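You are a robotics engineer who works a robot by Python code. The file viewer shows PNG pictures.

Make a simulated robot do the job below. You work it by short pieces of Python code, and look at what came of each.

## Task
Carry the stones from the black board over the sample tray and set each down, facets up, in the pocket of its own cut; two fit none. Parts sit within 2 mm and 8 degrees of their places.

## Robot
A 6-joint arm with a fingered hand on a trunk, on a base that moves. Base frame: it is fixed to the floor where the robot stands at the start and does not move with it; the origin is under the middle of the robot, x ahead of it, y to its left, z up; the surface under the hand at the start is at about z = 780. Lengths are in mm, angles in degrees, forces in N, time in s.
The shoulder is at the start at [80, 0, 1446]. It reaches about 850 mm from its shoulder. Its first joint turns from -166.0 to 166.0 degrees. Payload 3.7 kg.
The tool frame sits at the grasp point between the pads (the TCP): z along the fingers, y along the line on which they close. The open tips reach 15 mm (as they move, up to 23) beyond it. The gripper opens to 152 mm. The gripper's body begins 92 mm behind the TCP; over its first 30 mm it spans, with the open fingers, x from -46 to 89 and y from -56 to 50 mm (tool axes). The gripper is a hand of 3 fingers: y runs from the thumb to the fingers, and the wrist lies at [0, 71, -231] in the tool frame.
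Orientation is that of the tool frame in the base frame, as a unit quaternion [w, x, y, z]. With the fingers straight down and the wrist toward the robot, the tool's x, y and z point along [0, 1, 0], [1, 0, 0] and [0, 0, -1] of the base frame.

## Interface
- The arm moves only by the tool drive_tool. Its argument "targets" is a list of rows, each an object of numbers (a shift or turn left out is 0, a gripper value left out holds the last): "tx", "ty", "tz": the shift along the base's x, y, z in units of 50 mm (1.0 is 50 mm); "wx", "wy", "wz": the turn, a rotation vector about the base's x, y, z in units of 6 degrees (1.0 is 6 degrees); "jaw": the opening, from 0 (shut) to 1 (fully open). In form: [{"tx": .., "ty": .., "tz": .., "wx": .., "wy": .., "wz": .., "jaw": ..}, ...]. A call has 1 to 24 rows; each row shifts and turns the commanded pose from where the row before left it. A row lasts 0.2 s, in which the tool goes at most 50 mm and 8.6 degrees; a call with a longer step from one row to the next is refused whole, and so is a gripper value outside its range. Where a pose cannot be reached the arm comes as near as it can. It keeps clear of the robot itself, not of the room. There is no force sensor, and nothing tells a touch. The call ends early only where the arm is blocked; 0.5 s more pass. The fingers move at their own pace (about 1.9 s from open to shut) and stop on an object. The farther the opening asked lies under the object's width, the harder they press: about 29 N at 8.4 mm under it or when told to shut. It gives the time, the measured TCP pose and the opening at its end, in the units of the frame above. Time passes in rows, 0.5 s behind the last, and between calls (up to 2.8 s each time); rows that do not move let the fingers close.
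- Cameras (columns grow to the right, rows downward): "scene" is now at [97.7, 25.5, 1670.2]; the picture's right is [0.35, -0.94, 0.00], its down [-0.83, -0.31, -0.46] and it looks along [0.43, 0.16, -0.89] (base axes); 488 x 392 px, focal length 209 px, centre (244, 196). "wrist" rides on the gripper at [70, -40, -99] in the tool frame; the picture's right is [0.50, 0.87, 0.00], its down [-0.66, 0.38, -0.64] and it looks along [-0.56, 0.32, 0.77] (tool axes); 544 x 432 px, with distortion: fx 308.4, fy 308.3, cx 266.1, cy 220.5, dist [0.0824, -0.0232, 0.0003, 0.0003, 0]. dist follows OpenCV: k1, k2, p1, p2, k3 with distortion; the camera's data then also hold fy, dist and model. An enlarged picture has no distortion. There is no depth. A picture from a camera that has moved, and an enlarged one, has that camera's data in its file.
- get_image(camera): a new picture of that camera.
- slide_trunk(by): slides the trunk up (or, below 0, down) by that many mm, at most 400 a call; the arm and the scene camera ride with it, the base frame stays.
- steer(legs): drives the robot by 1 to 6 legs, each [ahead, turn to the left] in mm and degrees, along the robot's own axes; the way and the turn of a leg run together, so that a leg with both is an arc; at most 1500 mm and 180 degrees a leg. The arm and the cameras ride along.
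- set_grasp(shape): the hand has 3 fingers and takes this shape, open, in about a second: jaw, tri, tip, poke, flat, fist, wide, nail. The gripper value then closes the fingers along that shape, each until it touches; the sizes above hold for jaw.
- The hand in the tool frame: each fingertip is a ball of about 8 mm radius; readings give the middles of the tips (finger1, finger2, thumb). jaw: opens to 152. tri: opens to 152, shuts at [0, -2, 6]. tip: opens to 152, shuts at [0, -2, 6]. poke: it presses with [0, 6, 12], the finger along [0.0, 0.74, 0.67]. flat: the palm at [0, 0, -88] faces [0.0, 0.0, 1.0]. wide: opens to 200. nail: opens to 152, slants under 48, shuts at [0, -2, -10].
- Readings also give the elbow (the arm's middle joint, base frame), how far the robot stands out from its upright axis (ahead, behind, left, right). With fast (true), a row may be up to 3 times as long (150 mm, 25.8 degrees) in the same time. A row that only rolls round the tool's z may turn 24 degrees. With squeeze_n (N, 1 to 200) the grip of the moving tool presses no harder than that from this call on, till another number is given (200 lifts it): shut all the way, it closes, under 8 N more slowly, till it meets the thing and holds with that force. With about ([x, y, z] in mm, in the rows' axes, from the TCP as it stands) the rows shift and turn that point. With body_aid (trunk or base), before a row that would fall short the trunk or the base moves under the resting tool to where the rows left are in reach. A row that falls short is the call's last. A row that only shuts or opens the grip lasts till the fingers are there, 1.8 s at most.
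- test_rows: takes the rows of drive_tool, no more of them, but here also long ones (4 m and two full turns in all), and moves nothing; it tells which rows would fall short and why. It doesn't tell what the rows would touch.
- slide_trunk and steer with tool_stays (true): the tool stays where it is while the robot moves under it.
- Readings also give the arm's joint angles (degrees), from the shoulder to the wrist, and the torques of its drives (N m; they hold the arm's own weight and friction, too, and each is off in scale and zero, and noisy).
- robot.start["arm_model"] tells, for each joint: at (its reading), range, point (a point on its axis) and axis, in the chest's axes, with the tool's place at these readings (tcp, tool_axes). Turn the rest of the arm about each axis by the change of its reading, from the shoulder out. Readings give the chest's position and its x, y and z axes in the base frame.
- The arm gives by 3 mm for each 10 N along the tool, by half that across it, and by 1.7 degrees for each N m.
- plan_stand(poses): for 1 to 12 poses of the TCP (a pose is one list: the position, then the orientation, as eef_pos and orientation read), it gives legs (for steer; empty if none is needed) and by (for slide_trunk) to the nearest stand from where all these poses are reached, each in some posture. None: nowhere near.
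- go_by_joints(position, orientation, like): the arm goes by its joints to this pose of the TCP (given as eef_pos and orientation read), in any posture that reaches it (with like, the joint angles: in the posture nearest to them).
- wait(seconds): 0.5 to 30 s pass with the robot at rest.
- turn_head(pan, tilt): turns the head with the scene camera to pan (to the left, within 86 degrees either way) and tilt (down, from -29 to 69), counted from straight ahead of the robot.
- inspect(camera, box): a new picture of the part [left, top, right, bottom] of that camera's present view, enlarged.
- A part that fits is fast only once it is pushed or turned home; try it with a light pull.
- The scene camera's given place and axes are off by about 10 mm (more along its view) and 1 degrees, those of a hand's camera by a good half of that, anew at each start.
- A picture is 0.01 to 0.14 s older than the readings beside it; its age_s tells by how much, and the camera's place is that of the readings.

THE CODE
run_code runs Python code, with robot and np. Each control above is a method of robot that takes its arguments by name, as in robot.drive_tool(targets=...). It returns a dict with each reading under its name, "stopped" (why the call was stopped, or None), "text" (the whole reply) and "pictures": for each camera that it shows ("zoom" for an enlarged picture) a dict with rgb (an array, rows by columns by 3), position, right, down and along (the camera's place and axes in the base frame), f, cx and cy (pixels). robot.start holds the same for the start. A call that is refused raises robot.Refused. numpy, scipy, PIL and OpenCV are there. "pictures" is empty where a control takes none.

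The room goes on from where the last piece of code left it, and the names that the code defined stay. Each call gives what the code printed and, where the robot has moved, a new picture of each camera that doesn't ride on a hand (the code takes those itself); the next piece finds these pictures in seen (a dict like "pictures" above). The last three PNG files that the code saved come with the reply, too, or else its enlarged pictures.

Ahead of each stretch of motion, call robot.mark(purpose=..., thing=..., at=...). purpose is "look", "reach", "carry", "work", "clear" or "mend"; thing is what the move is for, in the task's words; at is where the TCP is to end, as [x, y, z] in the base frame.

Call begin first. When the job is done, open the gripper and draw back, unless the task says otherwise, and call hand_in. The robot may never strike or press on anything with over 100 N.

Request:
begin()

```text
The code runs in /workdir/runs/start0.
t: 0.0
eef_pos: [537.8, 7.7, 922.7]
orientation: [0.001, 0.707, 0.707, 0.0]
grip_width: 151.6
shape: jaw
fingertips: [[73.7, 41.5, 6.7], [-73.1, 42.3, 6.1], [0.1, -83.6, 5.9]]
joint angles: [-0.9, 50.3, 0.0, 24.9, 0.6, -115.2, 0.9]
joint torques: [-0.72, 14.77, 0.1, 3.12, -0.12, -0.63, 0.0]
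elbow: [363.6, 1.5, 1254.8]
trunk travel left (down, up): [-806.0, 34.0]
robot x, y, heading: [-0.1, -1.3, -0.1]
stands out: [660.0, 268.0, 304.0, 304.0]
chest position: [-0.1, -0.0, 1445.2]
chest axes: [[1.0, 0.0, 0.0], [0.0, 1.0, 0.0], [0.0, 0.0, 1.0]]
head pan, tilt: [20.7, 62.4]
at 0 s; pictures: scene
```

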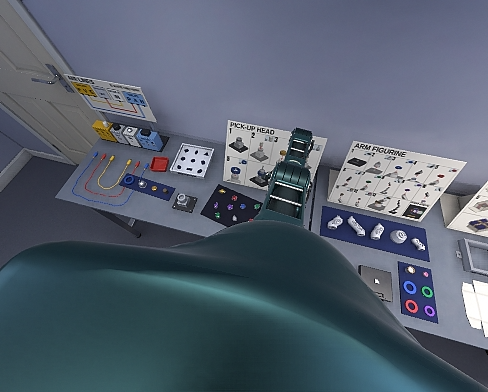

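```python
from PIL import Image
import json
print({k:v for k,v in robot.start.items() if k not in ('pictures','text')})
p=robot.start['pictures']['scene']; print({k:v for k,v in p.items() if k!='rgb'})
def save(p,name,s=1):
    im=Image.fromarray(np.asarray(p['rgb']).astype(np.uint8))
    if s!=1: im=im.resize((int(im.width*s),int(im.height*s)),Image.LANCZOS)
    im.save(name)
r=robot.inspect(camera='scene',box=[140,110,330,240]); save(r['pictures']['zoom'],'a.png')
print({k:v for k,v in r['pictures']['zoom'].items() if k!='rgb'}, r['pictures']['zoom']['rgb'].shape)
r=robot.inspect(camera='scene',box=[215,110,305,195]); save(r['pictures']['zoom'],'b.png')
r=robot.get_image(camera='wrist'); save(r['pictures']['wrist'],'c.png',2)
print({k:v for k,v in r['pictures']['wrist'].items() if k!='rgb'})
```

```text
{'stopped': None, 't': 0.0, 'eef_pos': [537.8, 7.7, 922.7], 'orientation': [0.001, 0.707, 0.707, 0.0], 'grip_width': 151.6, 'shape': 'jaw', 'fingertips': [[73.7, 41.5, 6.7], [-73.1, 42.3, 6.1], [0.1, -83.6, 5.9]], 'joint angles': [-0.9, 50.3, 0.0, 24.9, 0.6, -115.2, 0.9], 'joint torques': [-0.72, 14.77, 0.1, 3.12, -0.12, -0.63, 0.0], 'elbow': [363.6, 1.5, 1254.8], 'trunk travel left (down, up)': [-806.0, 34.0], 'robot x, y, heading': [-0.1, -1.3, -0.1], 'stands out': [660.0, 268.0, 304.0, 304.0], 'chest position': [-0.1, -0.0, 1445.2], 'chest axes': [[1.0, 0.0, 0.0], [0.0, 1.0, 0.0], [0.0, 0.0, 1.0]], 'head pan, tilt': [20.7, 62.4], 'arm_model': {'at': [-0.89, 50.25, 0.0, 24.92, 0.63, -115.17, 0.95], 'range': [[-164.0, 164.0], [-66.0, 124.0], [0.0, 0.0], [2.0, 147.0], [-164.0, 164.0], [-115.0, 55.0], [-172.0, 172.0]], 'point': [[79.9, 0.0, 98.3], [79.9, 0.0, 0.1], [158.7, 1.2, -65.4], [364.7, 4.4, -191.2], [436.7, 5.5, -246.5], [608.7, 8.2, -292.1], [563.7, 8.2, -345.7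]], 'axis': [[0.0, 0.0, -1.0], [0.0155, -0.9999, 0.0], [0.0, 0.0, 0.0], [0.0155, -0.9999, 0.0], [0.9666, 0.015, -0.2559], [0.0127, -0.9999, -0.0107], [-0.6427, 0.0, -0.7661]], 'slides': [False, False, False, False, False, False, False], 'tcp': [538.0, 8.2, -522.6], 'tool_axes': [[0.0, 1.0, 0.0001], [1.0, 0.0, 0.0001], [0.0001, 0.0001, -1.0]]}}
{'position': array([  97.7,   25.5, 1670.2]), 'right': array([ 0.3528, -0.9357,  0.    ]), 'down': array([-0.8295, -0.3128, -0.4626]), 'along': array([ 0.4329,  0.1632, -0.8866]), 'f': 208.6, 'cx': 244.0, 'cy': 196.0, 'age_s': 0.019}
{'position': array([  97.7,   25.5, 1670.2]), 'right': array([ 0.3528, -0.9357,  0.    ]), 'down': array([-0.8295, -0.3128, -0.4626]), 'along': array([ 0.4329,  0.1632, -0.8866]), 'f': 535.7, 'cx': 267.1, 'cy': 249.9, 'age_s': 0.019} (392, 488, 3)
{'position': array([ 498.7,   77.9, 1022.2]), 'right': array([0.8657, 0.5005, 0.0021]), 'down': array([ 0.3816, -0.6627,  0.6444]), 'along': array([ 0.3239, -0.5571, -0.7646]), 'f': 308.4, 'cx': 266.1, 'cy': 220.5, 'fy': 308.3, 'dist': array([ 0.0824, -0.0232,  0.0003,  0.0003,  0.    ]), 'model': 'radial', 'age_s': 0.023}
at 0 s; pictures: a.png, b.png, c.png
```

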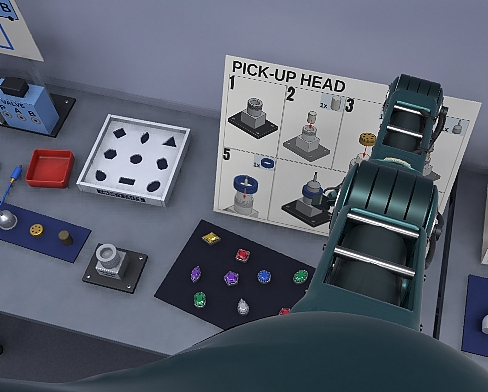

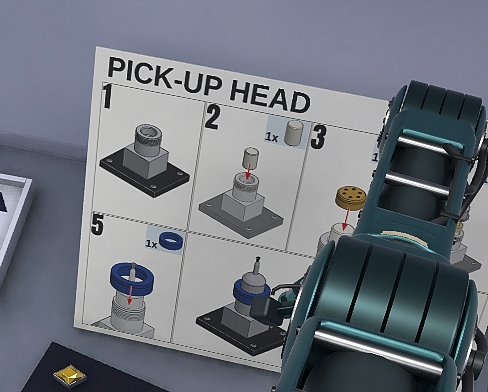

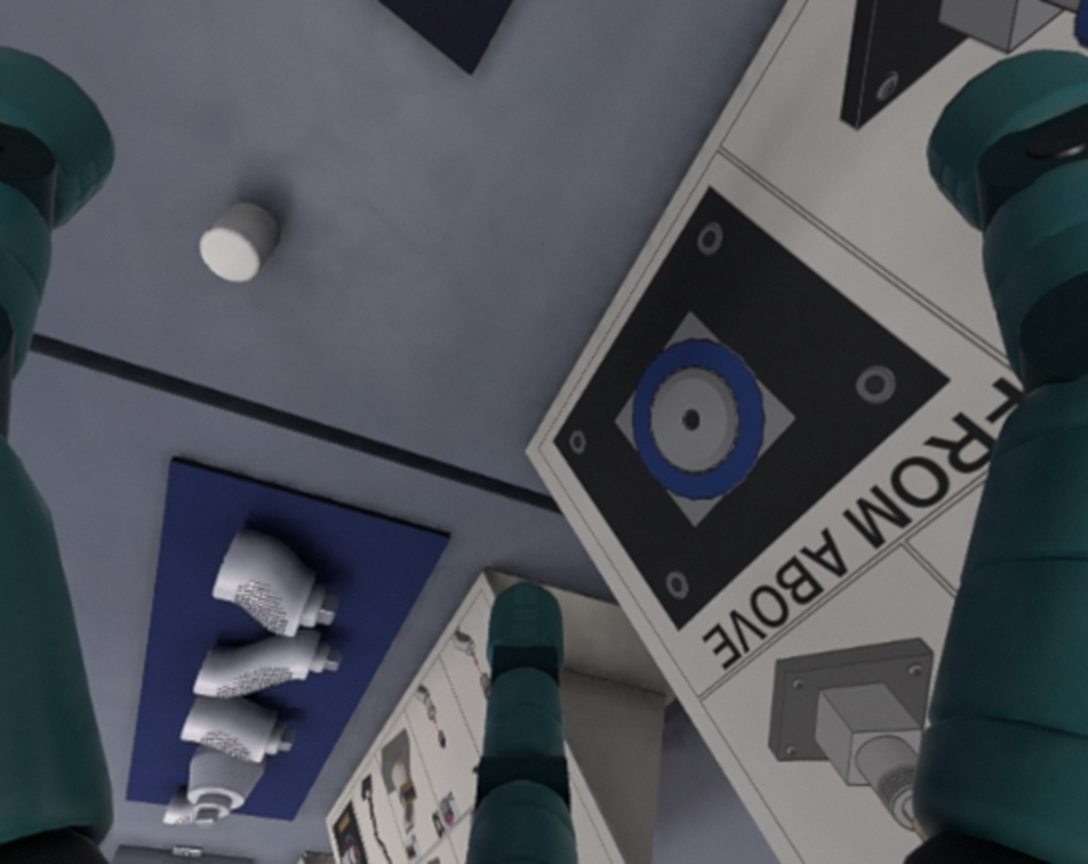

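```python
def ray(p,u,v):
    import cv2
    if 'dist' in p and p['dist'] is not None:
        K=np.array([[p['f'],0,p['cx']],[0,p['fy'],p['cy']],[0,0,1.]])
        x,y=cv2.undistortPoints(np.array([[[u,v]]],float),K,np.array(p['dist'],float))[0,0]
    else:
        x,y=(u-p['cx'])/p['f'],(v-p['cy'])/p['f']
    return np.array(p['right'])*x+np.array(p['down'])*y+np.array(p['along'])
def onz(p,u,v,z):
    d=ray(p,u,v); o=np.array(p['position']); return o+d*(z-o[2])/d[2]
r=robot.inspect(camera='scene',box=[165,138,220,183]); pt=r['pictures']['zoom']; save(pt,'a.png',2)
r=robot.inspect(camera='scene',box=[195,180,270,235]); pb=r['pictures']['zoom']; save(pb,'b.png',2)
for q in (pt,pb): print({k:v for k,v in q.items() if k!='rgb'})
p=robot.start['pictures']['scene']
for uv in [(192,160),(230,205),(201,213),(219,183),(185,203)]: print(uv,onz(p,*uv,780))
```

```text
{'position': array([  97.7,   25.5, 1670.2]), 'right': array([ 0.3528, -0.9357,  0.    ]), 'down': array([-0.8295, -0.3128, -0.4626]), 'along': array([ 0.4329,  0.1632, -0.8866]), 'f': 1816.7, 'cx': 692.6, 'cy': 505.2, 'age_s': 0.019}
{'position': array([  97.7,   25.5, 1670.2]), 'right': array([ 0.3528, -0.9357,  0.    ]), 'down': array([-0.8295, -0.3128, -0.4626]), 'along': array([ 0.4329,  0.1632, -0.8866]), 'f': 1357.0, 'cx': 318.8, 'cy': 121.2, 'age_s': 0.019}
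(192, 160) [636.28786444 522.51857747 780.        ]
(230, 205) [464.39498158 234.16837488 780.        ]
(201, 213) [379.48063824 343.89339834 780.        ]
(219, 183) [556.73506519 331.48088941 780.        ]
(185, 203) [398.94427763 437.3386056  780.        ]
at 0 s; pictures: a.png, b.png
```

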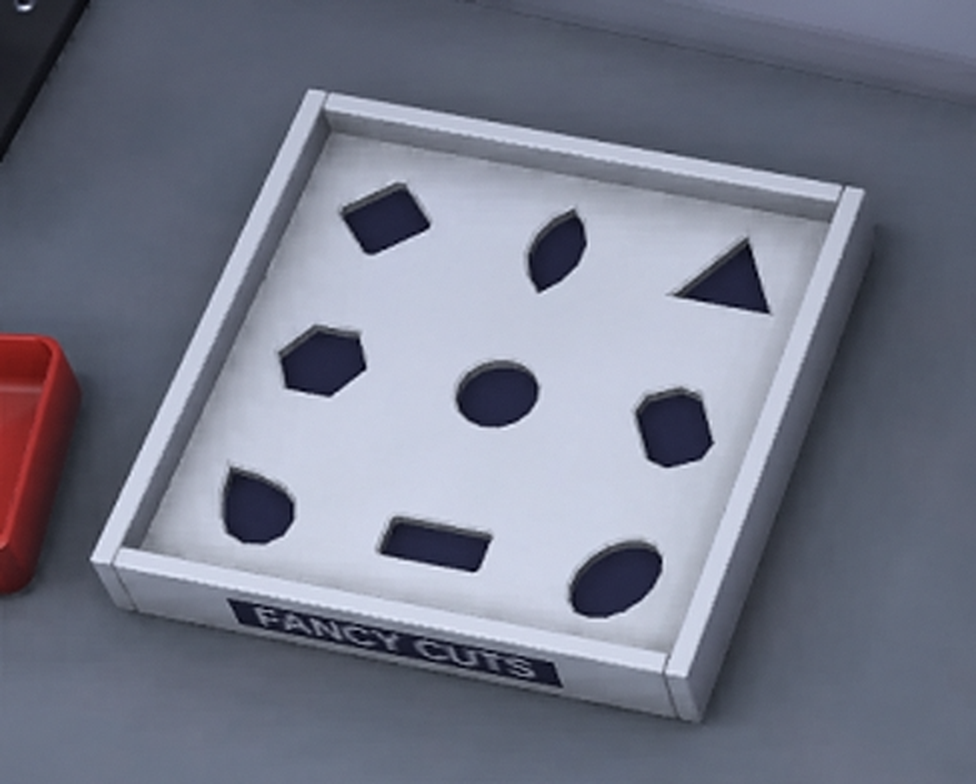

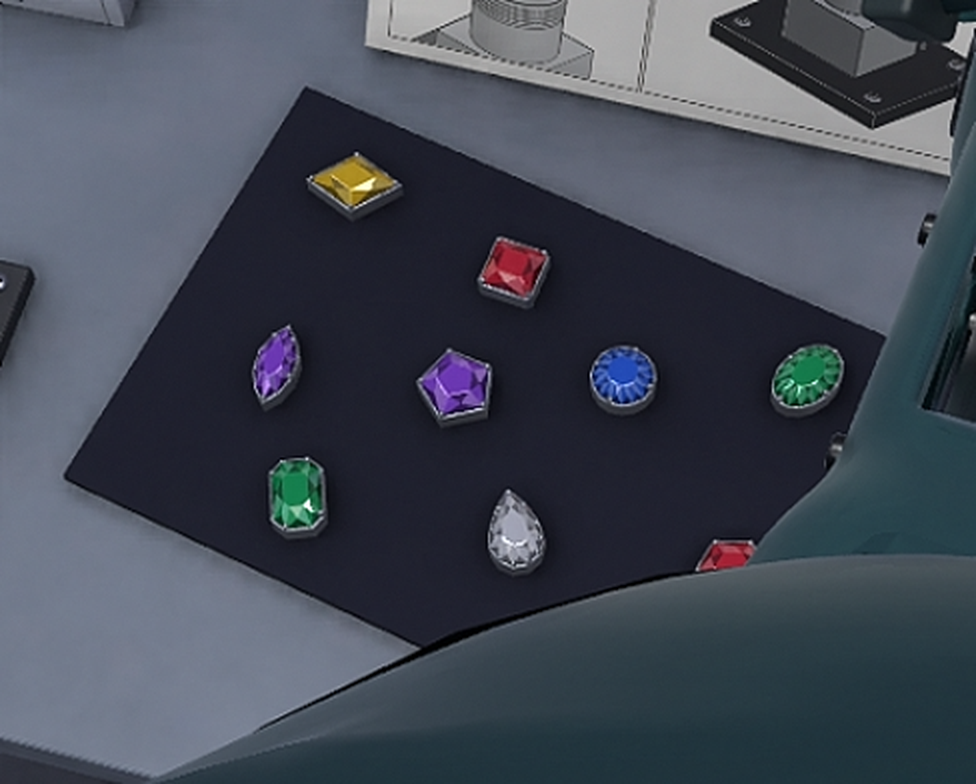

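```python
r=robot.inspect(camera='scene',box=[40,150,200,280]); p1=r['pictures']['zoom']; save(p1,'a.png',2)
r=robot.inspect(camera='scene',box=[320,200,488,390]); p2=r['pictures']['zoom']; save(p2,'b.png',2)
r=robot.get_image(camera='scene'); ps=r['pictures']['scene']; save(ps,'c.png',2.5)
for q in (p1,p2): print({k:v for k,v in q.items() if k!='rgb'},q['rgb'].shape)
print('board corners',[onz(pb,u/2,v/2,783).round() for u,v in [(305,88),(65,475),(420,645),(882,336)]])
for n,(u,v) in dict(lozenge=(354,182),square=(514,268),marq=(276,365),pent=(455,385),round=(623,375),oval=(808,377),emer=(297,493),pear=(516,532),red=(730,560)).items():
    print(n,onz(pb,u/2,v/2,792).round())
for z in (800,810,820):
  print('tray',z,[onz(pt,u/2,v/2,z).round() for u,v in [(308,90),(864,190),(690,682),(90,560)]])
print('tray foot',[onz(pt,u/2,v/2,780).round() for u,v in [(700,722),(118,608),(876,230)]])
print([m for m in dir(robot) if not m.startswith('_')])
```

```text
{'position': array([  97.7,   25.5, 1670.2]), 'right': array([ 0.3528, -0.9357,  0.    ]), 'down': array([-0.8295, -0.3128, -0.4626]), 'along': array([ 0.4329,  0.1632, -0.8866]), 'f': 628.9, 'cx': 617.9, 'cy': 138.7, 'age_s': 0.019} (392, 488, 3)
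{'position': array([  97.7,   25.5, 1670.2]), 'right': array([ 0.3528, -0.9357,  0.    ]), 'down': array([-0.8295, -0.3128, -0.4626]), 'along': array([ 0.4329,  0.1632, -0.8866]), 'f': 430.3, 'cx': -15.4, 'cy': -8.3, 'age_s': 0.019} (392, 488, 3)
board corners [array([548., 330., 783.]), array([373., 345., 783.]), array([359., 204., 783.]), array([526.,  92., 783.])]
lozenge [513. 294. 792.]
square [501. 225. 792.]
marq [435. 290. 792.]
pent [450. 228. 792.]
round [475. 173. 792.]
oval [497. 111. 792.]
emer [393. 263. 792.]
pear [406. 187. 792.]
red [422. 114. 792.]
tray 800 [array([707., 613., 800.]), array([731., 435., 800.]), array([551., 407., 800.]), array([528., 587., 800.])]
tray 810 [array([700., 607., 810.]), array([724., 430., 810.]), array([546., 403., 810.]), array([523., 581., 810.])]
tray 820 [array([693., 600., 820.]), array([717., 426., 820.]), array([541., 398., 820.]), array([518., 575., 820.])]
tray foot [array([550., 407., 780.]), array([526., 584., 780.]), array([733., 434., 780.])]
['Refused', 'start']
at 0 s; pictures: a.png, b.png, c.png
```

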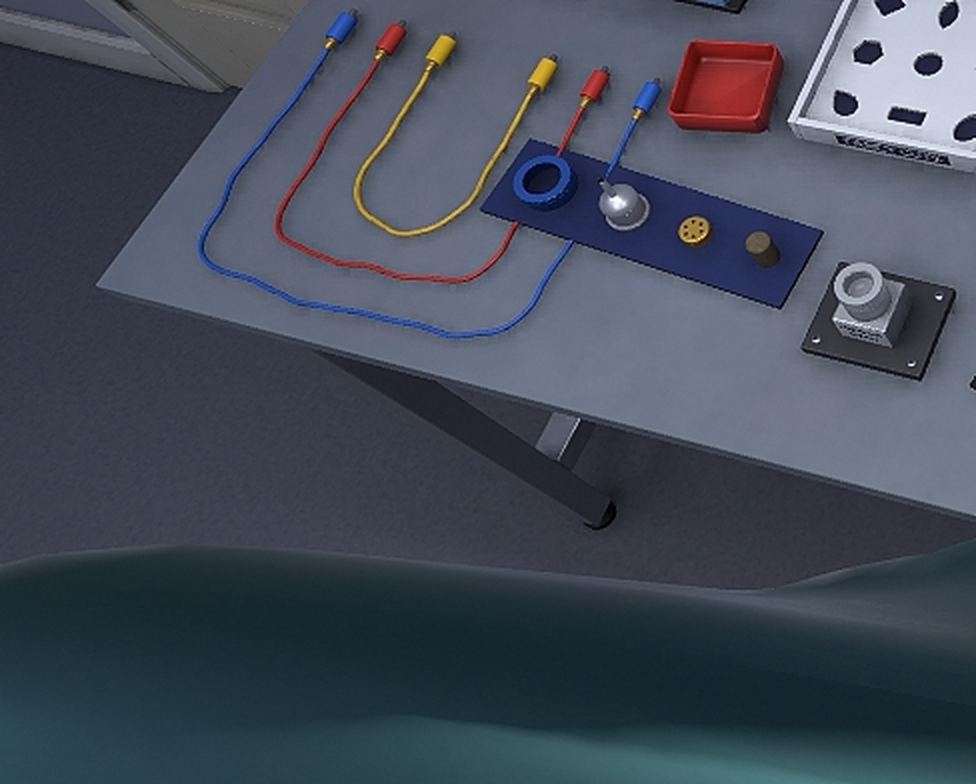

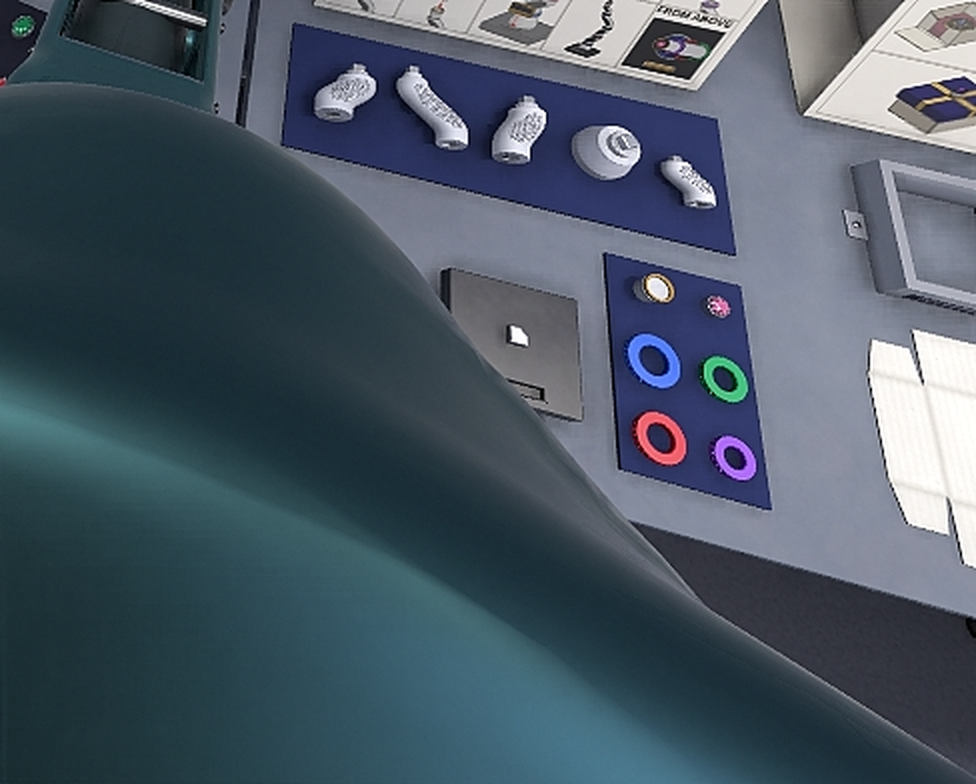

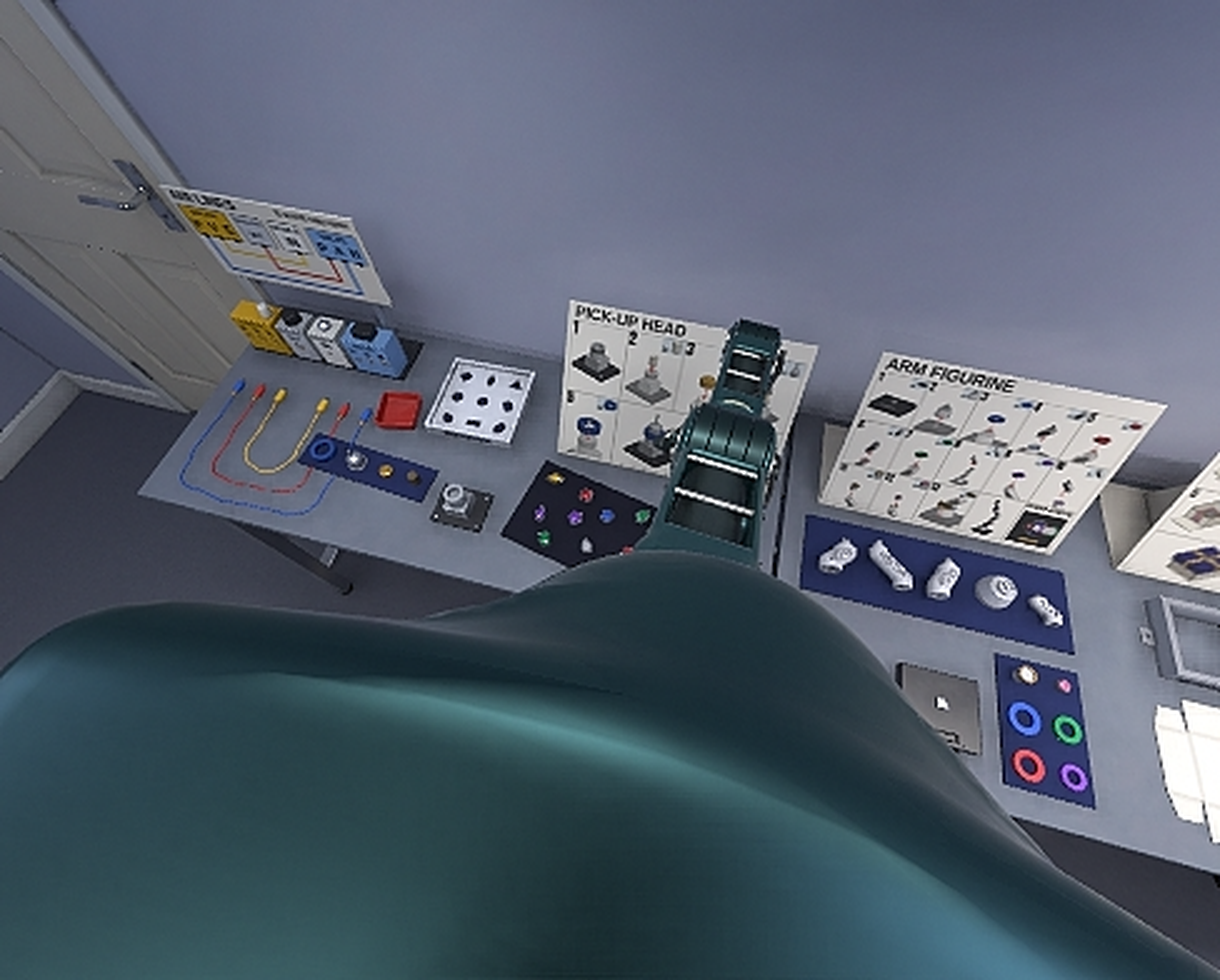

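```python
print('edge',[onz(p1,u/2,v/2,780).round() for u,v in [(97,286),(500,392),(975,515)]],[onz(p2,u/2,v/2,780).round() for u,v in [(635,521),(975,615)]])
print('leg foot',onz(p1,300,258,0).round())
print('sheet foot',[onz(ps,u/2.5,v/2.5,780).round() for u,v in [(557,453),(660,476)]], onz(pb,366/2,45/2,780).round(), onz(pb,950/2,175/2,780).round())
for z in (950,1000,1030,1060): print('sheet top',z,[onz(ps,u/2.5,v/2.5,z).round() for u,v in [(570,299),(818,345)]])
print('wall',[onz(ps,u/2.5,v/2.5,780).round() for u,v in [(440,335),(540,358)]])
print('base plate',[onz(p1,u/2,v/2,785).round() for u,v in [(840,263),(955,287),(920,377),(803,348)]], onz(p1,858/2,283/2,830).round())
print('red tray',[onz(p1,u/2,v/2,800).round() for u,v in [(688,41),(782,45),(768,120),(668,115)]])
from scipy.spatial.transform import Rotation as Rot
from scipy.optimize import least_squares
am=robot.start['arm_model']
AT=np.array(am['at']);PT=np.array(am['point']);AX=np.array(am['axis']);RG=np.array(am['range'])
TCP0=np.array(am['tcp']);R0=np.array(am['tool_axes']).T
def fk(q,pts=False):
    R=np.eye(3);t=np.zeros(3);P=[]
    for i in range(7):
        P.append(R@PT[i]+t)
        if i==2: continue
        a=AX[i]/np.linalg.norm(AX[i])
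        Ri=Rot.from_rotvec(a*np.radians(q[i]-AT[i])).as_matrix()
        t=t+R@(PT[i]-Ri@PT[i]); R=R@Ri
    if pts: return P
    return R@TCP0+t,R@R0
def Rdown(yaw):  # yaw: direction of tool y in base frame (deg)
    c,s=np.cos(np.radians(yaw)),np.sin(np.radians(yaw))
    y=np.array([c,s,0]);z=np.array([0,0,-1.]);x=np.cross(y,z)
    return np.stack([x,y,z],1)
IDX=[0,1,3,4,5,6]
def ik(p,R,q0):
    def f(x):
        q=np.zeros(7);q[IDX]=x
        pp,RR=fk(q)
        return np.r_[pp-p,200*Rot.from_matrix(RR@R.T).as_rotvec()]
    x0=np.clip(np.array(q0)[IDX],RG[IDX,0]+.01,RG[IDX,1]-.01)
    s=least_squares(f,x0,bounds=(RG[IDX,0],RG[IDX,1]),max_nfev=60)
    q=np.zeros(7);q[IDX]=s.x
    return q,np.linalg.norm(s.fun)
print(Rdown(0), fk(AT))
def quat(R):
    x,y,z,w=Rot.from_matrix(R).as_quat(); return [float(w),float(x),float(y),float(z)]
for yaw in (0,90,180,-90):
    print(yaw, robot.plan_stand(poses=[[x,y,790]+quat(Rdown(yaw)) for x,y in [(393,263),(420,110),(513,294),(690,455),(675,570),(560,555)]]))
```

```text
edge [array([ 206., 1034.,  780.]), array([242., 679., 780.]), array([283., 298., 780.])] [array([ 240., -547.,  780.]), array([ 269., -817.,  780.])]
leg foot [ 264. 1014.    0.]
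sheet foot [array([573., 318., 780.]), array([596., 109., 780.])] [576. 317. 780.] [600.  90. 780.]
sheet top 950 [array([810., 377., 950.]), array([862., -91., 950.])]
sheet top 1000 [array([ 761.,  352., 1000.]), array([ 809.,  -83., 1000.])]
sheet top 1030 [array([ 731.,  338., 1030.]), array([ 777.,  -78., 1030.])]
sheet top 1060 [array([ 701.,  323., 1060.]), array([ 745.,  -74., 1060.])]
wall [array([768., 692., 780.]), array([787., 451., 780.])]
base plate [array([431., 489., 785.]), array([444., 393., 785.]), array([365., 383., 785.]), array([355., 479., 785.])] [403. 444. 830.]
red tray [array([571., 711., 800.]), array([596., 632., 800.]), array([523., 603., 800.]), array([498., 684., 800.])]
[[-0.  1.  0.]
 [ 1.  0.  0.]
 [ 0.  0. -1.]] (array([ 538. ,    8.2, -522.6]), array([[ 0.e+00,  1.e+00,  1.e-04],
       [ 1.e+00,  0.e+00,  1.e-04],
       [ 1.e-04,  1.e-04, -1.e+00]]))
0 {'stopped': None, 'text': 'legs: None\nby: None', 'legs': None, 'by': None, 'pictures': {}}
90 {'stopped': None, 'text': 'legs: [[0.0, 66.8], [571.2, 0.0], [0.0, -66.8]]\nby: -100.0', 'legs': [[0.0, 66.8], [571.2, 0.0], [0.0, -66.8]], 'by': -100.0, 'pictures': {}}
180 {'stopped': None, 'text': 'legs: [[0.0, 68.2], [403.9, 0.0], [0.0, -68.2]]\nby: -200.0', 'legs': [[0.0, 68.2], [403.9, 0.0], [0.0, -68.2]], 'by': -200.0, 'pictures': {}}
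-90 {'stopped': None, 'text': 'legs: [[0.0, 59.0], [437.3, 0.0], [0.0, -44.0]]\nby: 0.0', 'legs': [[0.0, 59.0], [437.3, 0.0], [0.0, -44.0]], 'by': 0.0, 'pictures': {}}
at 0 s; pictures: scene
```

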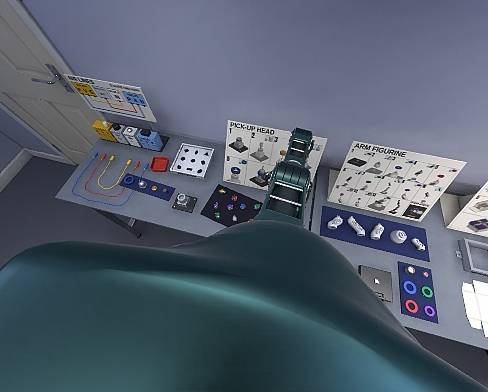

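```python
import cv2
from PIL import ImageDraw
def proj(p,P):
    P=np.asarray(P,float); d=P-np.array(p['position'])
    zc=d@np.array(p['along']); x=d@np.array(p['right'])/zc; y=d@np.array(p['down'])/zc
    if p.get('dist') is not None:
        k1,k2,p1_,p2_,k3=p['dist']; r2=x*x+y*y; g=1+k1*r2+k2*r2**2+k3*r2**3
        x,y=x*g+2*p1_*x*y+p2_*(r2+2*x*x), y*g+p1_*(r2+2*y*y)+2*p2_*x*y
    return np.stack([p['f']*x+p['cx'],p.get('fy',p['f'])*y+p['cy']],-1)
def top(p,c,half,z,s=4,grid=20):
    # top view: up=+x, left=+y
    n=int(2*half*s); a=(np.arange(n)+.5)/s-half
    X=c[0]-a[:,None]+0*a[None,:]; Y=c[1]-a[None,:]+0*a[:,None]
    uv=proj(p,np.stack([X,Y,0*X+z],-1)).astype(np.float32)
    im=cv2.remap(np.asarray(p['rgb']).astype(np.uint8),uv[...,0],uv[...,1],cv2.INTER_CUBIC)
    im=Image.fromarray(im)
    if grid:
        d=ImageDraw.Draw(im)
        for x in np.arange(np.ceil((c[0]-half)/grid)*grid,c[0]+half,grid):
            v=(c[0]+half-x)*s; d.line([(0,v),(12,v)],fill=(255,255,0)); d.text((14,v-5),'%d'%x,fill=(255,255,0))
        for y in np.arange(np.ceil((c[1]-half)/grid)*grid,c[1]+half,grid):
            u=(c[1]+half-y)*s; d.line([(u,0),(u,12)],fill=(255,255,0)); d.text((u-8,14),'%d'%y,fill=(255,255,0))
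    return im
top(pt,(630,510),110,792,4).save('a.png')
top(pb,(455,210),140,790,3.5).save('b.png')
```

```text
at 0 s; pictures: a.png, b.png
```

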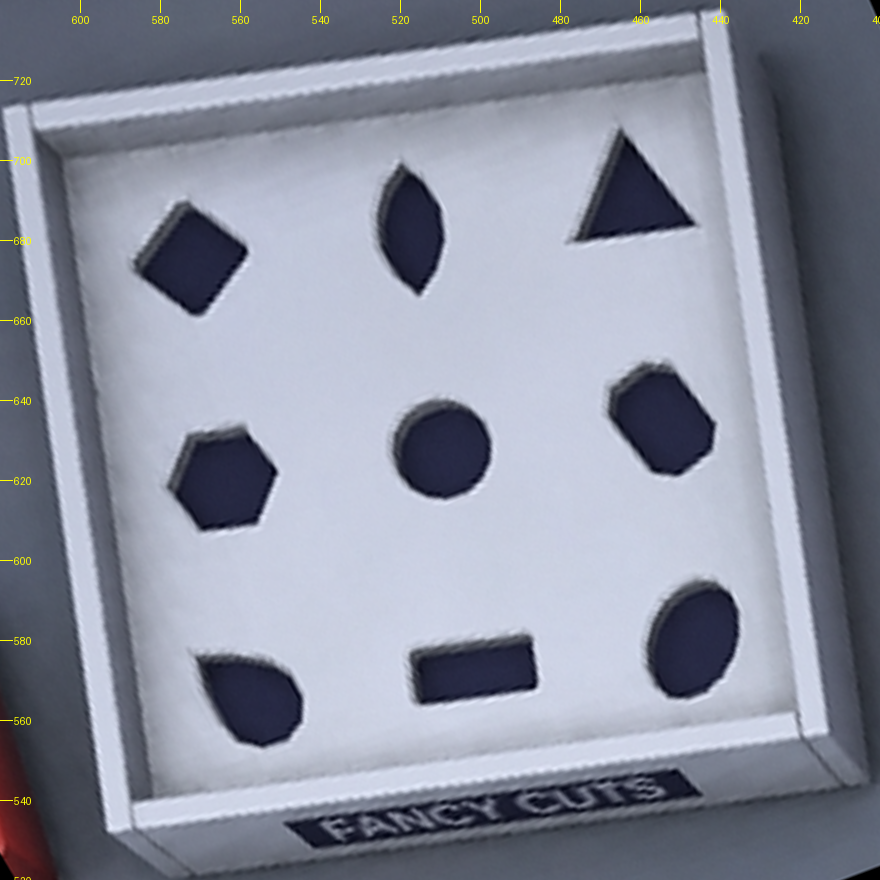

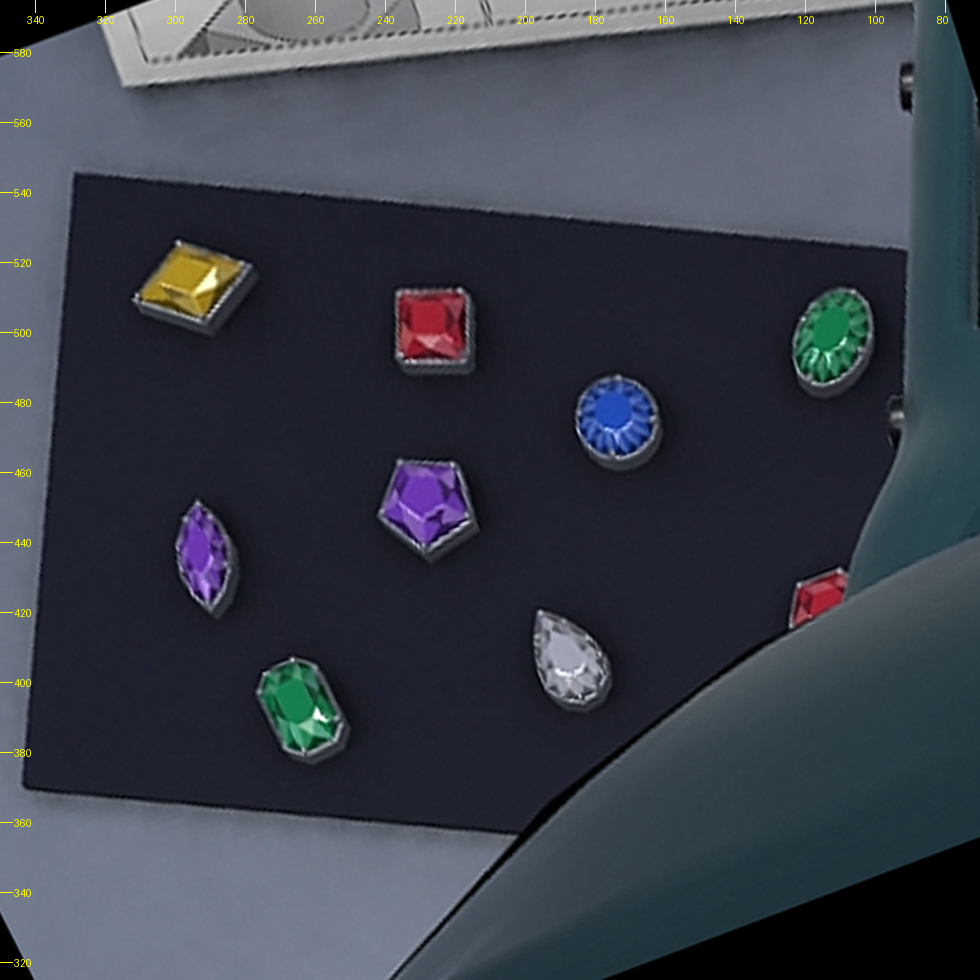

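```python
AXn=[a/np.linalg.norm(a) if np.linalg.norm(a)>0 else a for a in AX]
def rodr(a,t):
    K=np.array([[0,-a[2],a[1]],[a[2],0,-a[0]],[-a[1],a[0],0]]); return np.eye(3)+np.sin(t)*K+(1-np.cos(t))*K@K
def fkJ(q):
    R=np.eye(3);t=np.zeros(3);P=[];A=[]
    for i in IDX:
        P.append(R@PT[i]+t);A.append(R@AXn[i])
        Ri=rodr(AXn[i],np.radians(q[i]-AT[i]))
        t=t+R@(PT[i]-Ri@PT[i]); R=R@Ri
    p=R@TCP0+t;P=np.array(P);A=np.array(A)
    J=np.vstack([np.cross(A,p-P).T,200*A.T])
    return p,R@R0,J,P
def ik2(p,R,q0,n=40):
    q=np.array(q0,float)
    for k in range(n):
        pp,RR,J,P=fkJ(q)
        e=np.r_[p-pp,200*Rot.from_matrix(R@RR.T).as_rotvec()]
        if np.linalg.norm(e)<.3: break
        dq=np.degrees(J.T@np.linalg.solve(J@J.T+25*np.eye(6),e))
        m=np.abs(dq).max()
        if m>20: dq*=20/m
        q[IDX]=np.clip(q[IDX]+dq,RG[IDX,0],RG[IDX,1])
    return q,np.linalg.norm(e)
def Rz(a): return rodr(np.array([0,0,1.]),np.radians(a))
def solve(P,yaw,stand,sign):
    x,y,h,z=stand
    p=Rz(-h)@(np.array(P,float)-[x,y,z]); R=Rz(-h)@Rdown(yaw)
    az=np.degrees(np.arctan2(p[1],p[0]-80))
    rel=(yaw-h-az+180)%360-180
    q0=[-az,30,0,60,sign*40*SG,-75,S7*sign*min(abs(rel),165)]
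    return ik2(p,R,q0)
for yaw in (60,120,-60,-120):
    q=AT.copy()
    for y_ in np.linspace(0,yaw,10): q,e=ik2(np.array([500,0,-520.]),Rdown(y_),q)
    print(yaw,q.round(),e)
```

```text
60 [  -8.   29.    0.   67.  -35. -115.  -63.] 16.3798573369163
120 [  -9.   16.    0.   88.  -37.  -88. -115.] 0.0352425571108166
-60 [   8.   29.    0.   67.   35. -115.   63.] 16.340801690132647
-120 [  9.  16.   0.  88.  37. -88. 115.] 0.03522673836422715
at 0 s; pictures: none, as the robot has not moved
```

```python
SG=-1;S7=-1
def uv2xy(u,v,a=6): return (Rz(a)@[u,v,0])[:2]
pts=dict(emer=(393,263),red=(422,114),oval=(497,111),sq=(501,225),Psq=(675,572),Ptri=(689,462),Ppear=(566,557),Poval=(580,446))
def ranges(P,stand):
    out=[]
    for sign in (1,-1):
        ok=[]
        for rel in range(0,181,8):
            x,y,h,z=stand; sh=np.array([x,y])+80*np.array([np.cos(np.radians(h)),np.sin(np.radians(h))])
            az=np.degrees(np.arctan2(P[1]-sh[1],P[0]-sh[0])); yaw=az+sign*rel
            if all(solve([P[0],P[1],zz],yaw,stand,sign)[1]<1 for zz in (790,840)): ok.append(round(yaw))
        out.append((ok[0],ok[-1]) if ok else None)
    return out
import time;t0=time.time()
for u,v,z in [(60,380,1250),(100,350,1280),(140,350,1330),(180,330,1370)]:
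    st=(*uv2xy(u,v),6,z); print(u,v,z,np.round(st))
    print('  ',{k:ranges(P,st) for k,P in pts.items()})
print(time.time()-t0)
```

```text
60 380 1250 [  20.  384.    6. 1250.]
   {'emer': [(96, 144), (-144, -192)], 'red': [(63, 127), (-145, -209)], 'oval': [(53, 133), (-123, -203)], 'sq': [(81, 145), (-127, -191)], 'Psq': [(145, 185), (-111, -151)], 'Ptri': [(127, 175), (-113, -161)], 'Ppear': [(107, 187), (-69, -149)], 'Poval': [(94, 174), (-82, -162)]}
100 350 1280 [  63.  359.    6. 1280.]
   {'emer': [(89, 145), (-135, -191)], 'red': [(62, 126), (-146, -210)], 'oval': [(60, 132), (-124, -204)], 'sq': [(82, 146), (-126, -190)], 'Psq': [(133, 189), (-91, -147)], 'Ptri': [(114, 178), (-94, -158)], 'Ppear': [(112, 192), (-64, -144)], 'Poval': [(98, 178), (-78, -158)]}
140 350 1330 [ 103.  363.    6. 1330.]
   {'emer': [(77, 141), (-131, -195)], 'red': [(49, 121), (-143, -215)], 'oval': [(40, 128), (-120, -208)], 'sq': [(71, 143), (-121, -193)], 'Psq': [(126, 190), (-82, -146)], 'Ptri': [(98, 178), (-78, -158)], 'Ppear': [(106, 194), (-54, -142)], 'Poval': [(99, 179), (-77, -157)]}
180 330 1370 [ 145.  347.    6. 1370.]
   {'emer': [(67, 139), (-125, -197)], 'red': [(37, 117), (-139, -219)], 'oval': [(38, 126), (-122, -210)], 'sq': [(63, 143), (-113, -193)], 'Psq': [(122, 194), (-70, -142)], 'Ptri': [(93, 181), (-67, -155)], 'Ppear': [(103, 199), (-41, -137)], 'Poval': [(94, 182), (-66, -154)]}
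21.27574110031128
at 0 s; pictures: none, as the robot has not moved
```

```python
def end_of(legs):
    p=np.zeros(2);h=0
    for a,t in legs:
        p=p+a*np.array([np.cos(np.radians(h+t/2)),np.sin(np.radians(h+t/2))]);h+=t
    return p.round(),round(h,1)
for x in (700,800,900,1000,1100):
    r=robot.plan_stand(poses=[[x,450,800]+quat(Rdown(140))]); print(x,r['legs'] and end_of(r['legs']),r['by'])
rows=[dict(tx=-1.5,tz=.5),dict(wz=15),dict(tz=-3)]+[dict(tx=-.6)]*14
print(robot.test_rows(targets=rows)['text'])
for u,v in [(786,470),(779,560)]: print('gap',onz(ps,u/2.5,v/2.5,780).round())
```

```text
700 (array([225., 225.]), 0.0) -200.0
800 (array([300., 300.]), 0.0) -200.0
900 (array([300., 300.]), 0.0) -400.0
1000 None None
1100 None None
would fall short: row 1, 2, 3, 12, 13, 14, 15, 16, 17 (row 1: joint 5 at its end (1 is at the shoulder); short by 79.0 mm and 0.0 degrees; another posture of the arm reaches the last pose; with body_aid the robot looks for a place from which the rows are in reach)
fingertips at the last pose, as now bent (base frame): [[-30.0, 50.0, 792.0], [116.0, 50.0, 792.0], [43.0, -76.0, 792.0]]
gap [ 696. -119.  780.]
gap [ 507. -145.  780.]
at 0 s; pictures: scene
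```

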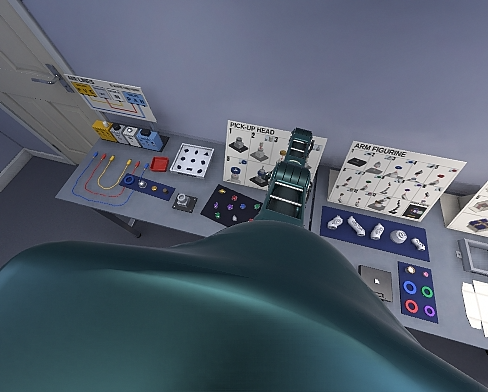

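```python
for P in [(-1500,0),(-900,1000),(500,-1200),(700,-500),(850,-500),(950,450),(930,300),(930,600),(700,1000)]:
    r=robot.plan_stand(poses=[[*P,800]+quat(Rdown(140))]); print(P,r['legs'] and end_of(r['legs']),r['by'])
for x in (240,220,200,180,150,100):
    rows=[dict(tx=(x-538)/50,tz=(800-923)/50,wz=15)]
    print(x,robot.test_rows(targets=rows)['text'][:250])
```

```text
(-1500, 0) None None
(-900, 1000) None None
(500, -1200) (array([ 225., -750.]), 0.0) -200.0
(700, -500) (array([ 225., -600.]), 0.0) -100.0
(850, -500) (array([ 225., -600.]), 0.0) -400.0
(950, 450) (array([300., 300.]), 0.0) -400.0
(930, 300) (array([300., 300.]), 0.0) -400.0
(930, 600) (array([225., 600.]), 0.0) -400.0
(700, 1000) (array([225., 675.]), 15.0) -300.0
240 would fall short: row 1 (row 1: joint 5 at its end (1 is at the shoulder); short by 320.0 mm and 90.0 degrees; another posture of the arm reaches the last pose; with body_aid the robot looks for a place from which the rows are in reach)
fingertips at
220 would fall short: row 1 (row 1: joint 5 at its end (1 is at the shoulder); short by 339.0 mm and 90.0 degrees; another posture of the arm reaches the last pose; with body_aid the robot looks for a place from which the rows are in reach)
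fingertips at
200 would fall short: row 1 (row 1: joint 5 at its end (1 is at the shoulder); short by 358.0 mm and 90.0 degrees; another posture of the arm reaches the last pose; with body_aid the robot looks for a place from which the rows are in reach)
fingertips at
180 would fall short: row 1 (row 1: joint 5 at its end (1 is at the shoulder); short by 376.0 mm and 90.0 degrees; another posture of the arm reaches the last pose; with body_aid the robot looks for a place from which the rows are in reach)
fingertips at
150 would fall short: row 1 (row 1: joint 5 at its end (1 is at the shoulder); short by 405.0 mm and 90.0 degrees; another posture of the arm reaches the last pose; with body_aid the robot looks for a place from which the rows are in reach)
fingertips at
100 would fall short: row 1 (row 1: joint 5 at its end (1 is at the shoulder); short by 453.0 mm and 90.0 degrees; another posture of the arm reaches the last pose; with body_aid the robot looks for a place from which the rows are in reach)
fingertips at
at 0 s; pictures: scene
```

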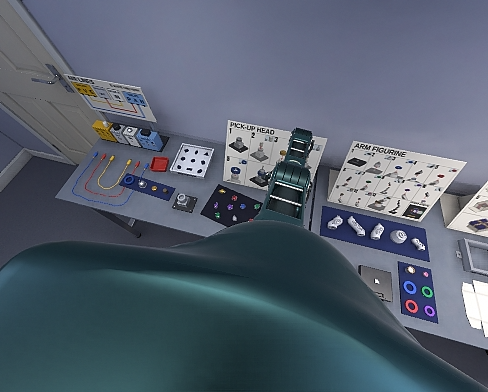

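```python
pw0=robot.start['pictures'].get('wrist') or robot.get_image(camera='wrist')['pictures']['wrist']
print('board corner',onz(pw0,471/2,73/2,783).round(),'peg',onz(pw0,245/2,232/2,780).round())
pairs=dict(emer=((393,263),(635,455),15),red=((415,105),(620,564),0),oval=((497,111),(580,446),0),sq=((501,225),(675,572),52),pear=((406,187),(566,557),24),marq=((435,290),(683,517),-3),tri=((400,50),(689,462),0))
def rng(P,stand,sign=1):
    ok=[]
    x,y,h,z=stand; sh=np.array([x,y])+80*np.array([np.cos(np.radians(h)),np.sin(np.radians(h))])
    az=np.degrees(np.arctan2(P[1]-sh[1],P[0]-sh[0]))
    for rel in range(4,175,8):
        yaw=az+sign*rel
        if all(solve([P[0],P[1],zz],yaw,stand,sign)[1]<1 for zz in (790,850)): ok.append(round(yaw))
    return (ok[0],ok[-1]) if ok else (0,0)
for u,v,z in [(200,330,1400),(200,250,1360),(240,300,1420),(240,220,1380),(200,400,1420),(240,380,1450)]:
    st=(*uv2xy(u,v),6,z); print(u,v,z,np.round(st))
    o={}
    for k,(a,b,rot) in pairs.items():
        A=rng(a,st);B=rng(b,st); o[k]=(A,B,min(A[1],B[1]-rot)-max(A[0],B[0]-rot))
    print('  ',o)
```

```text
board corner [502.  32. 783.] peg [450. -62. 780.]
200 330 1400 [ 164.  349.    6. 1400.]
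   {'emer': ((60, 140), (74, 186), 80), 'red': ((28, 116), (89, 201), 27), 'oval': ((32, 128), (91, 187), 37), 'sq': ((57, 145), (126, 198), 71), 'pear': ((38, 126), (100, 204), 50), 'marq': ((65, 153), (112, 192), 38), 'tri': ((13, 109), (97, 185), 12)}
200 250 1360 [ 173.  270.    6. 1360.]
   {'emer': ((94, 166), (101, 197), 72), 'red': ((53, 125), (106, 210), 19), 'oval': ((58, 138), (111, 199), 27), 'sq': ((80, 160), (143, 207), 64), 'pear': ((69, 141), (118, 214), 47), 'marq': ((104, 176), (121, 201), 52), 'tri': ((35, 115), (91, 195), 24)}
240 300 1420 [ 207.  323.    6. 1420.]
   {'emer': ((51, 139), (79, 191), 75), 'red': ((15, 111), (87, 207), 24), 'oval': ((30, 126), (97, 193), 29), 'sq': ((49, 145), (132, 204), 65), 'pear': ((33, 121), (107, 211), 38), 'marq': ((68, 156), (109, 197), 44), 'tri': ((8, 104), (86, 190), 18)}
240 220 1380 [ 216.  244.    6. 1380.]
   {'emer': ((114, 178), (107, 203), 64), 'red': ((41, 121), (104, 216), 17), 'oval': ((57, 137), (118, 206), 19), 'sq': ((84, 164), (140, 212), 72), 'pear': ((69, 141), (116, 220), 49), 'marq': ((115, 187), (118, 206), 66), 'tri': ((29, 109), (88, 200), 21)}
200 400 1420 [ 157.  419.    6. 1420.]
   {'emer': ((38, 126), (56, 176), 85), 'red': ((-1, 111), (72, 192), 39), 'oval': ((1, 121), (71, 175), 50), 'sq': ((31, 135), (118, 190), 69), 'pear': ((21, 117), (90, 194), 51), 'marq': ((41, 137), (103, 183), 31), 'tri': ((-15, 105), (96, 176), 9)}
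240 380 1450 [ 199.  403.    6. 1450.]
   {'emer': ((16, 120), (51, 179), 84), 'red': ((-14, 106), (68, 196), 38), 'oval': ((-10, 118), (67, 179), 51), 'sq': ((20, 132), (122, 194), 62), 'pear': ((8, 112), (87, 199), 49), 'marq': ((30, 134), (107, 187), 24), 'tri': ((-19, 101), (91, 179), 10)}
at 0 s; pictures: none, as the robot has not moved
```

```python
def sheet_clear(P):
    # distance of points from the leaning sheet (rectangle)
    o=np.array([576,317,780.]);e1=np.array([0.104,-0.9946,0]);e2=np.array([155*.9946,155*.104,255]);L2=np.linalg.norm(e2);e2=e2/L2
    d=np.asarray(P)-o;a=np.clip(d@e1,0,420);b=np.clip(d@e2,0,L2)
    return np.linalg.norm(d-a[...,None]*e1-b[...,None]*e2,axis=-1)
st0=(0,0,0,1445.2)
for P,yaw in [((400,70,950),115),((380,60,960),110)]:
    q1,e=solve(P,yaw,st0,1);print(q1.round(),e)
    for s in np.linspace(0,1,9):
        p,R=fk(AT+(q1-AT)*s);p=p+[0,0,1445.2]
        H=p+np.array([[81,50,14],[-81,50,14],[0,-93,14],[100,-60,-99],[0,71,-231],[90,55,-50],[-90,55,-50]])@R.T
        print(p.round(),np.degrees(np.arccos(-R[2,2])).round(),sheet_clear(H).round(),H[:,2].min().round())
print(onz(p2,970/2,628/2,0))
```

```text
[ -25.    5.    0.  108.  -42. -108. -106.] 0.023511479220765782
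[538.   8. 923.] 0.0 [ 77.  91. 206. 227. 195. 105. 121.] 909.0
[546.  32. 911.] 6.0 [ 84.  59. 184. 240. 200. 119.  91.] 888.0
[544.  54. 904.] 10.0 [102.  42. 169. 256. 212. 143.  75.] 874.0
[533.  73. 902.] 13.0 [131.  40. 162. 272. 230. 174.  73.] 868.0
[515.  87. 903.] 13.0 [166.  53. 161. 289. 255. 210.  85.] 868.0
[491.  95. 909.] 12.0 [205.  78. 167. 307. 284. 249. 109.] 875.0
[463.  94. 918.] 10.0 [246. 113. 181. 327. 319. 290. 142.] 889.0
[432.  86. 931.] 5.0 [289. 155. 200. 349. 357. 331. 182.] 909.0
code11:13: RuntimeWarning: invalid value encountered in arccos
  print(p.round(),np.degrees(np.arccos(-R[2,2])).round(),sheet_clear(H).round(),H[:,2].min().round())
[400.  70. 950.] nan [332. 201. 227. 375. 400. 374. 228.] 936.0
[ -25.    3.    0.  113.  -44. -113. -104.] 0.08246512307427596
[538.   8. 923.] 0.0 [ 77.  91. 206. 227. 195. 105. 121.] 909.0
[544.  30. 911.] 6.0 [ 85.  61. 186. 241. 200. 120.  93.] 889.0
[541.  51. 905.] 10.0 [105.  46. 174. 258. 214. 145.  79.] 877.0
[528.  69. 904.] 12.0 [135.  46. 169. 277. 234. 177.  79.] 871.0
[508.  81. 907.] 12.0 [171.  61. 172. 298. 260. 215.  93.] 873.0
[481.  87. 914.] 11.0 [213.  88. 183. 320. 292. 257. 119.] 882.0
[450.  86. 924.] 9.0 [258. 125. 201. 345. 330. 301. 154.] 897.0
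[416.  77. 940.] 5.0 [305. 169. 225. 373. 372. 347. 197.] 919.0
[380.  60. 960.] 0.0 [354. 219. 256. 405. 418. 395. 246.] 946.0
[  398.21684857 -1544.64789853     0.        ]
at 0 s; pictures: none, as the robot has not moved
```

```python
def Rq(q): return Rot.from_quat([q[1],q[2],q[3],q[0]]).as_matrix()
S=dict(p=np.array(robot.start['eef_pos'],float),R=Rdown(0),last=robot.start)
LOG=[]
def rows_of(path,p=None,R=None):
    p=S['p'] if p is None else p; R=S['R'] if R is None else R; rows=[]
    for it in path:
        P,RR=np.array(it[0],float),it[1]
        d=(P-p)/50; w=np.degrees(Rot.from_matrix(RR@R.T).as_rotvec())/6
        row=dict(tx=d[0],ty=d[1],tz=d[2],wx=w[0],wy=w[1],wz=w[2])
        if len(it)>2 and it[2] is not None: row['jaw']=it[2]
        rows.append({k:float(v) for k,v in row.items()}); p,R=P,RR
    return rows
def yaw_of(R): return np.degrees(np.arctan2(R[1,1],R[0,1]))
def report(r):
    R=Rq(r['orientation'])
    print('t',r['t'],'pos',r['eef_pos'],'yaw %.1f'%yaw_of(R),'z-axis',R[:,2].round(3),'w',r['grip_width'],'stopped',r['stopped'],'\n  q',r['joint angles'],'tips',r['fingertips'],'chest',r['chest position'])
def run(path,quiet=False,**kw):
    for i in range(0,len(path),24):
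        part=path[i:i+24]
        r=robot.drive_tool(targets=rows_of(part),**kw)
        S['p'],S['R']=np.array(part[-1][0],float),part[-1][1];S['last']=r
        if r['stopped'] or 'short' in r['text']: print(r['text']); break
    if not quiet: report(r)
    return r
def test(path): return robot.test_rows(targets=rows_of(path))['text']
def ease(n,a=.25):
    t=(np.arange(n)+.5)/n; v=np.minimum(1,np.minimum(t,1-t)/a+.15); return np.cumsum(v)/v.sum()
q1,e=solve((400,70,950),115,st0,1)
path=[]
for s in ease(19):
    q=AT+(q1-AT)*s; q[1]-=3*np.sin(np.pi*s); q[5]+=2*np.sin(np.pi*s)**.5
    p,R=fk(q); path.append((p+[0,0,1445.2],R))
path[-1]=(np.array([400,70,950.]),Rdown(115))
rw=rows_of(path);print(max(np.linalg.norm([r['wx'],r['wy'],r['wz']])*6 for r in rw))
tt=test(path);print(tt)
if 'would fall short' not in tt:
    robot.mark(purpose='look',thing='stones on the black board',at=[400,70,950])
    r=run(path);print(r['text'])
    w=robot.get_image(camera='wrist')['pictures']['wrist'];save(w,'a.png',2)
```

```text
8.122131477647713
every row is in reach
fingertips at the last pose, as now bent (base frame): [[316.0, 78.0, 944.0], [449.0, 140.0, 944.0], [436.0, -5.0, 944.0]]
t 4.2 pos [400.7, 69.7, 951.1] yaw 114.8 z-axis [-0.     0.002 -1.   ] w 151.6 stopped None 
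  q [-24.8, 5.4, 0.0, 108.1, -42.4, -107.7, -105.6] tips [[73.7, 41.5, 6.7], [-73.1, 42.3, 6.1], [0.1, -83.6, 5.9]] chest [-0.3, -0.0, 1445.2]
t: 4.2
eef_pos: [400.7, 69.7, 951.1]
orientation: [0.0, -0.215, 0.977, 0.001]
grip_width: 151.6
shape: jaw
fingertips: [[73.7, 41.5, 6.7], [-73.1, 42.3, 6.1], [0.1, -83.6, 5.9]]
joint angles: [-24.8, 5.4, 0.0, 108.1, -42.4, -107.7, -105.6]
joint torques: [-1.04, 6.72, 0.13, 3.61, -0.54, 0.06, 0.04]
elbow: [140.7, 28.5, 1109.7]
joints allow a turn about the tool's z of: [10.0, -70.0]
trunk travel left (down, up): [-806.0, 34.0]
robot x, y, heading: [-0.1, -1.3, -0.1]
stands out: [462.0, 268.0, 304.0, 304.0]
chest position: [-0.3, -0.0, 1445.2]
chest axes: [[1.0, 0.0, 0.0001], [0.0, 1.0, 0.0], [-0.0001, 0.0, 1.0]]
head pan, tilt: [20.7, 62.4]
at 4 s; pictures: scene, a.png
```

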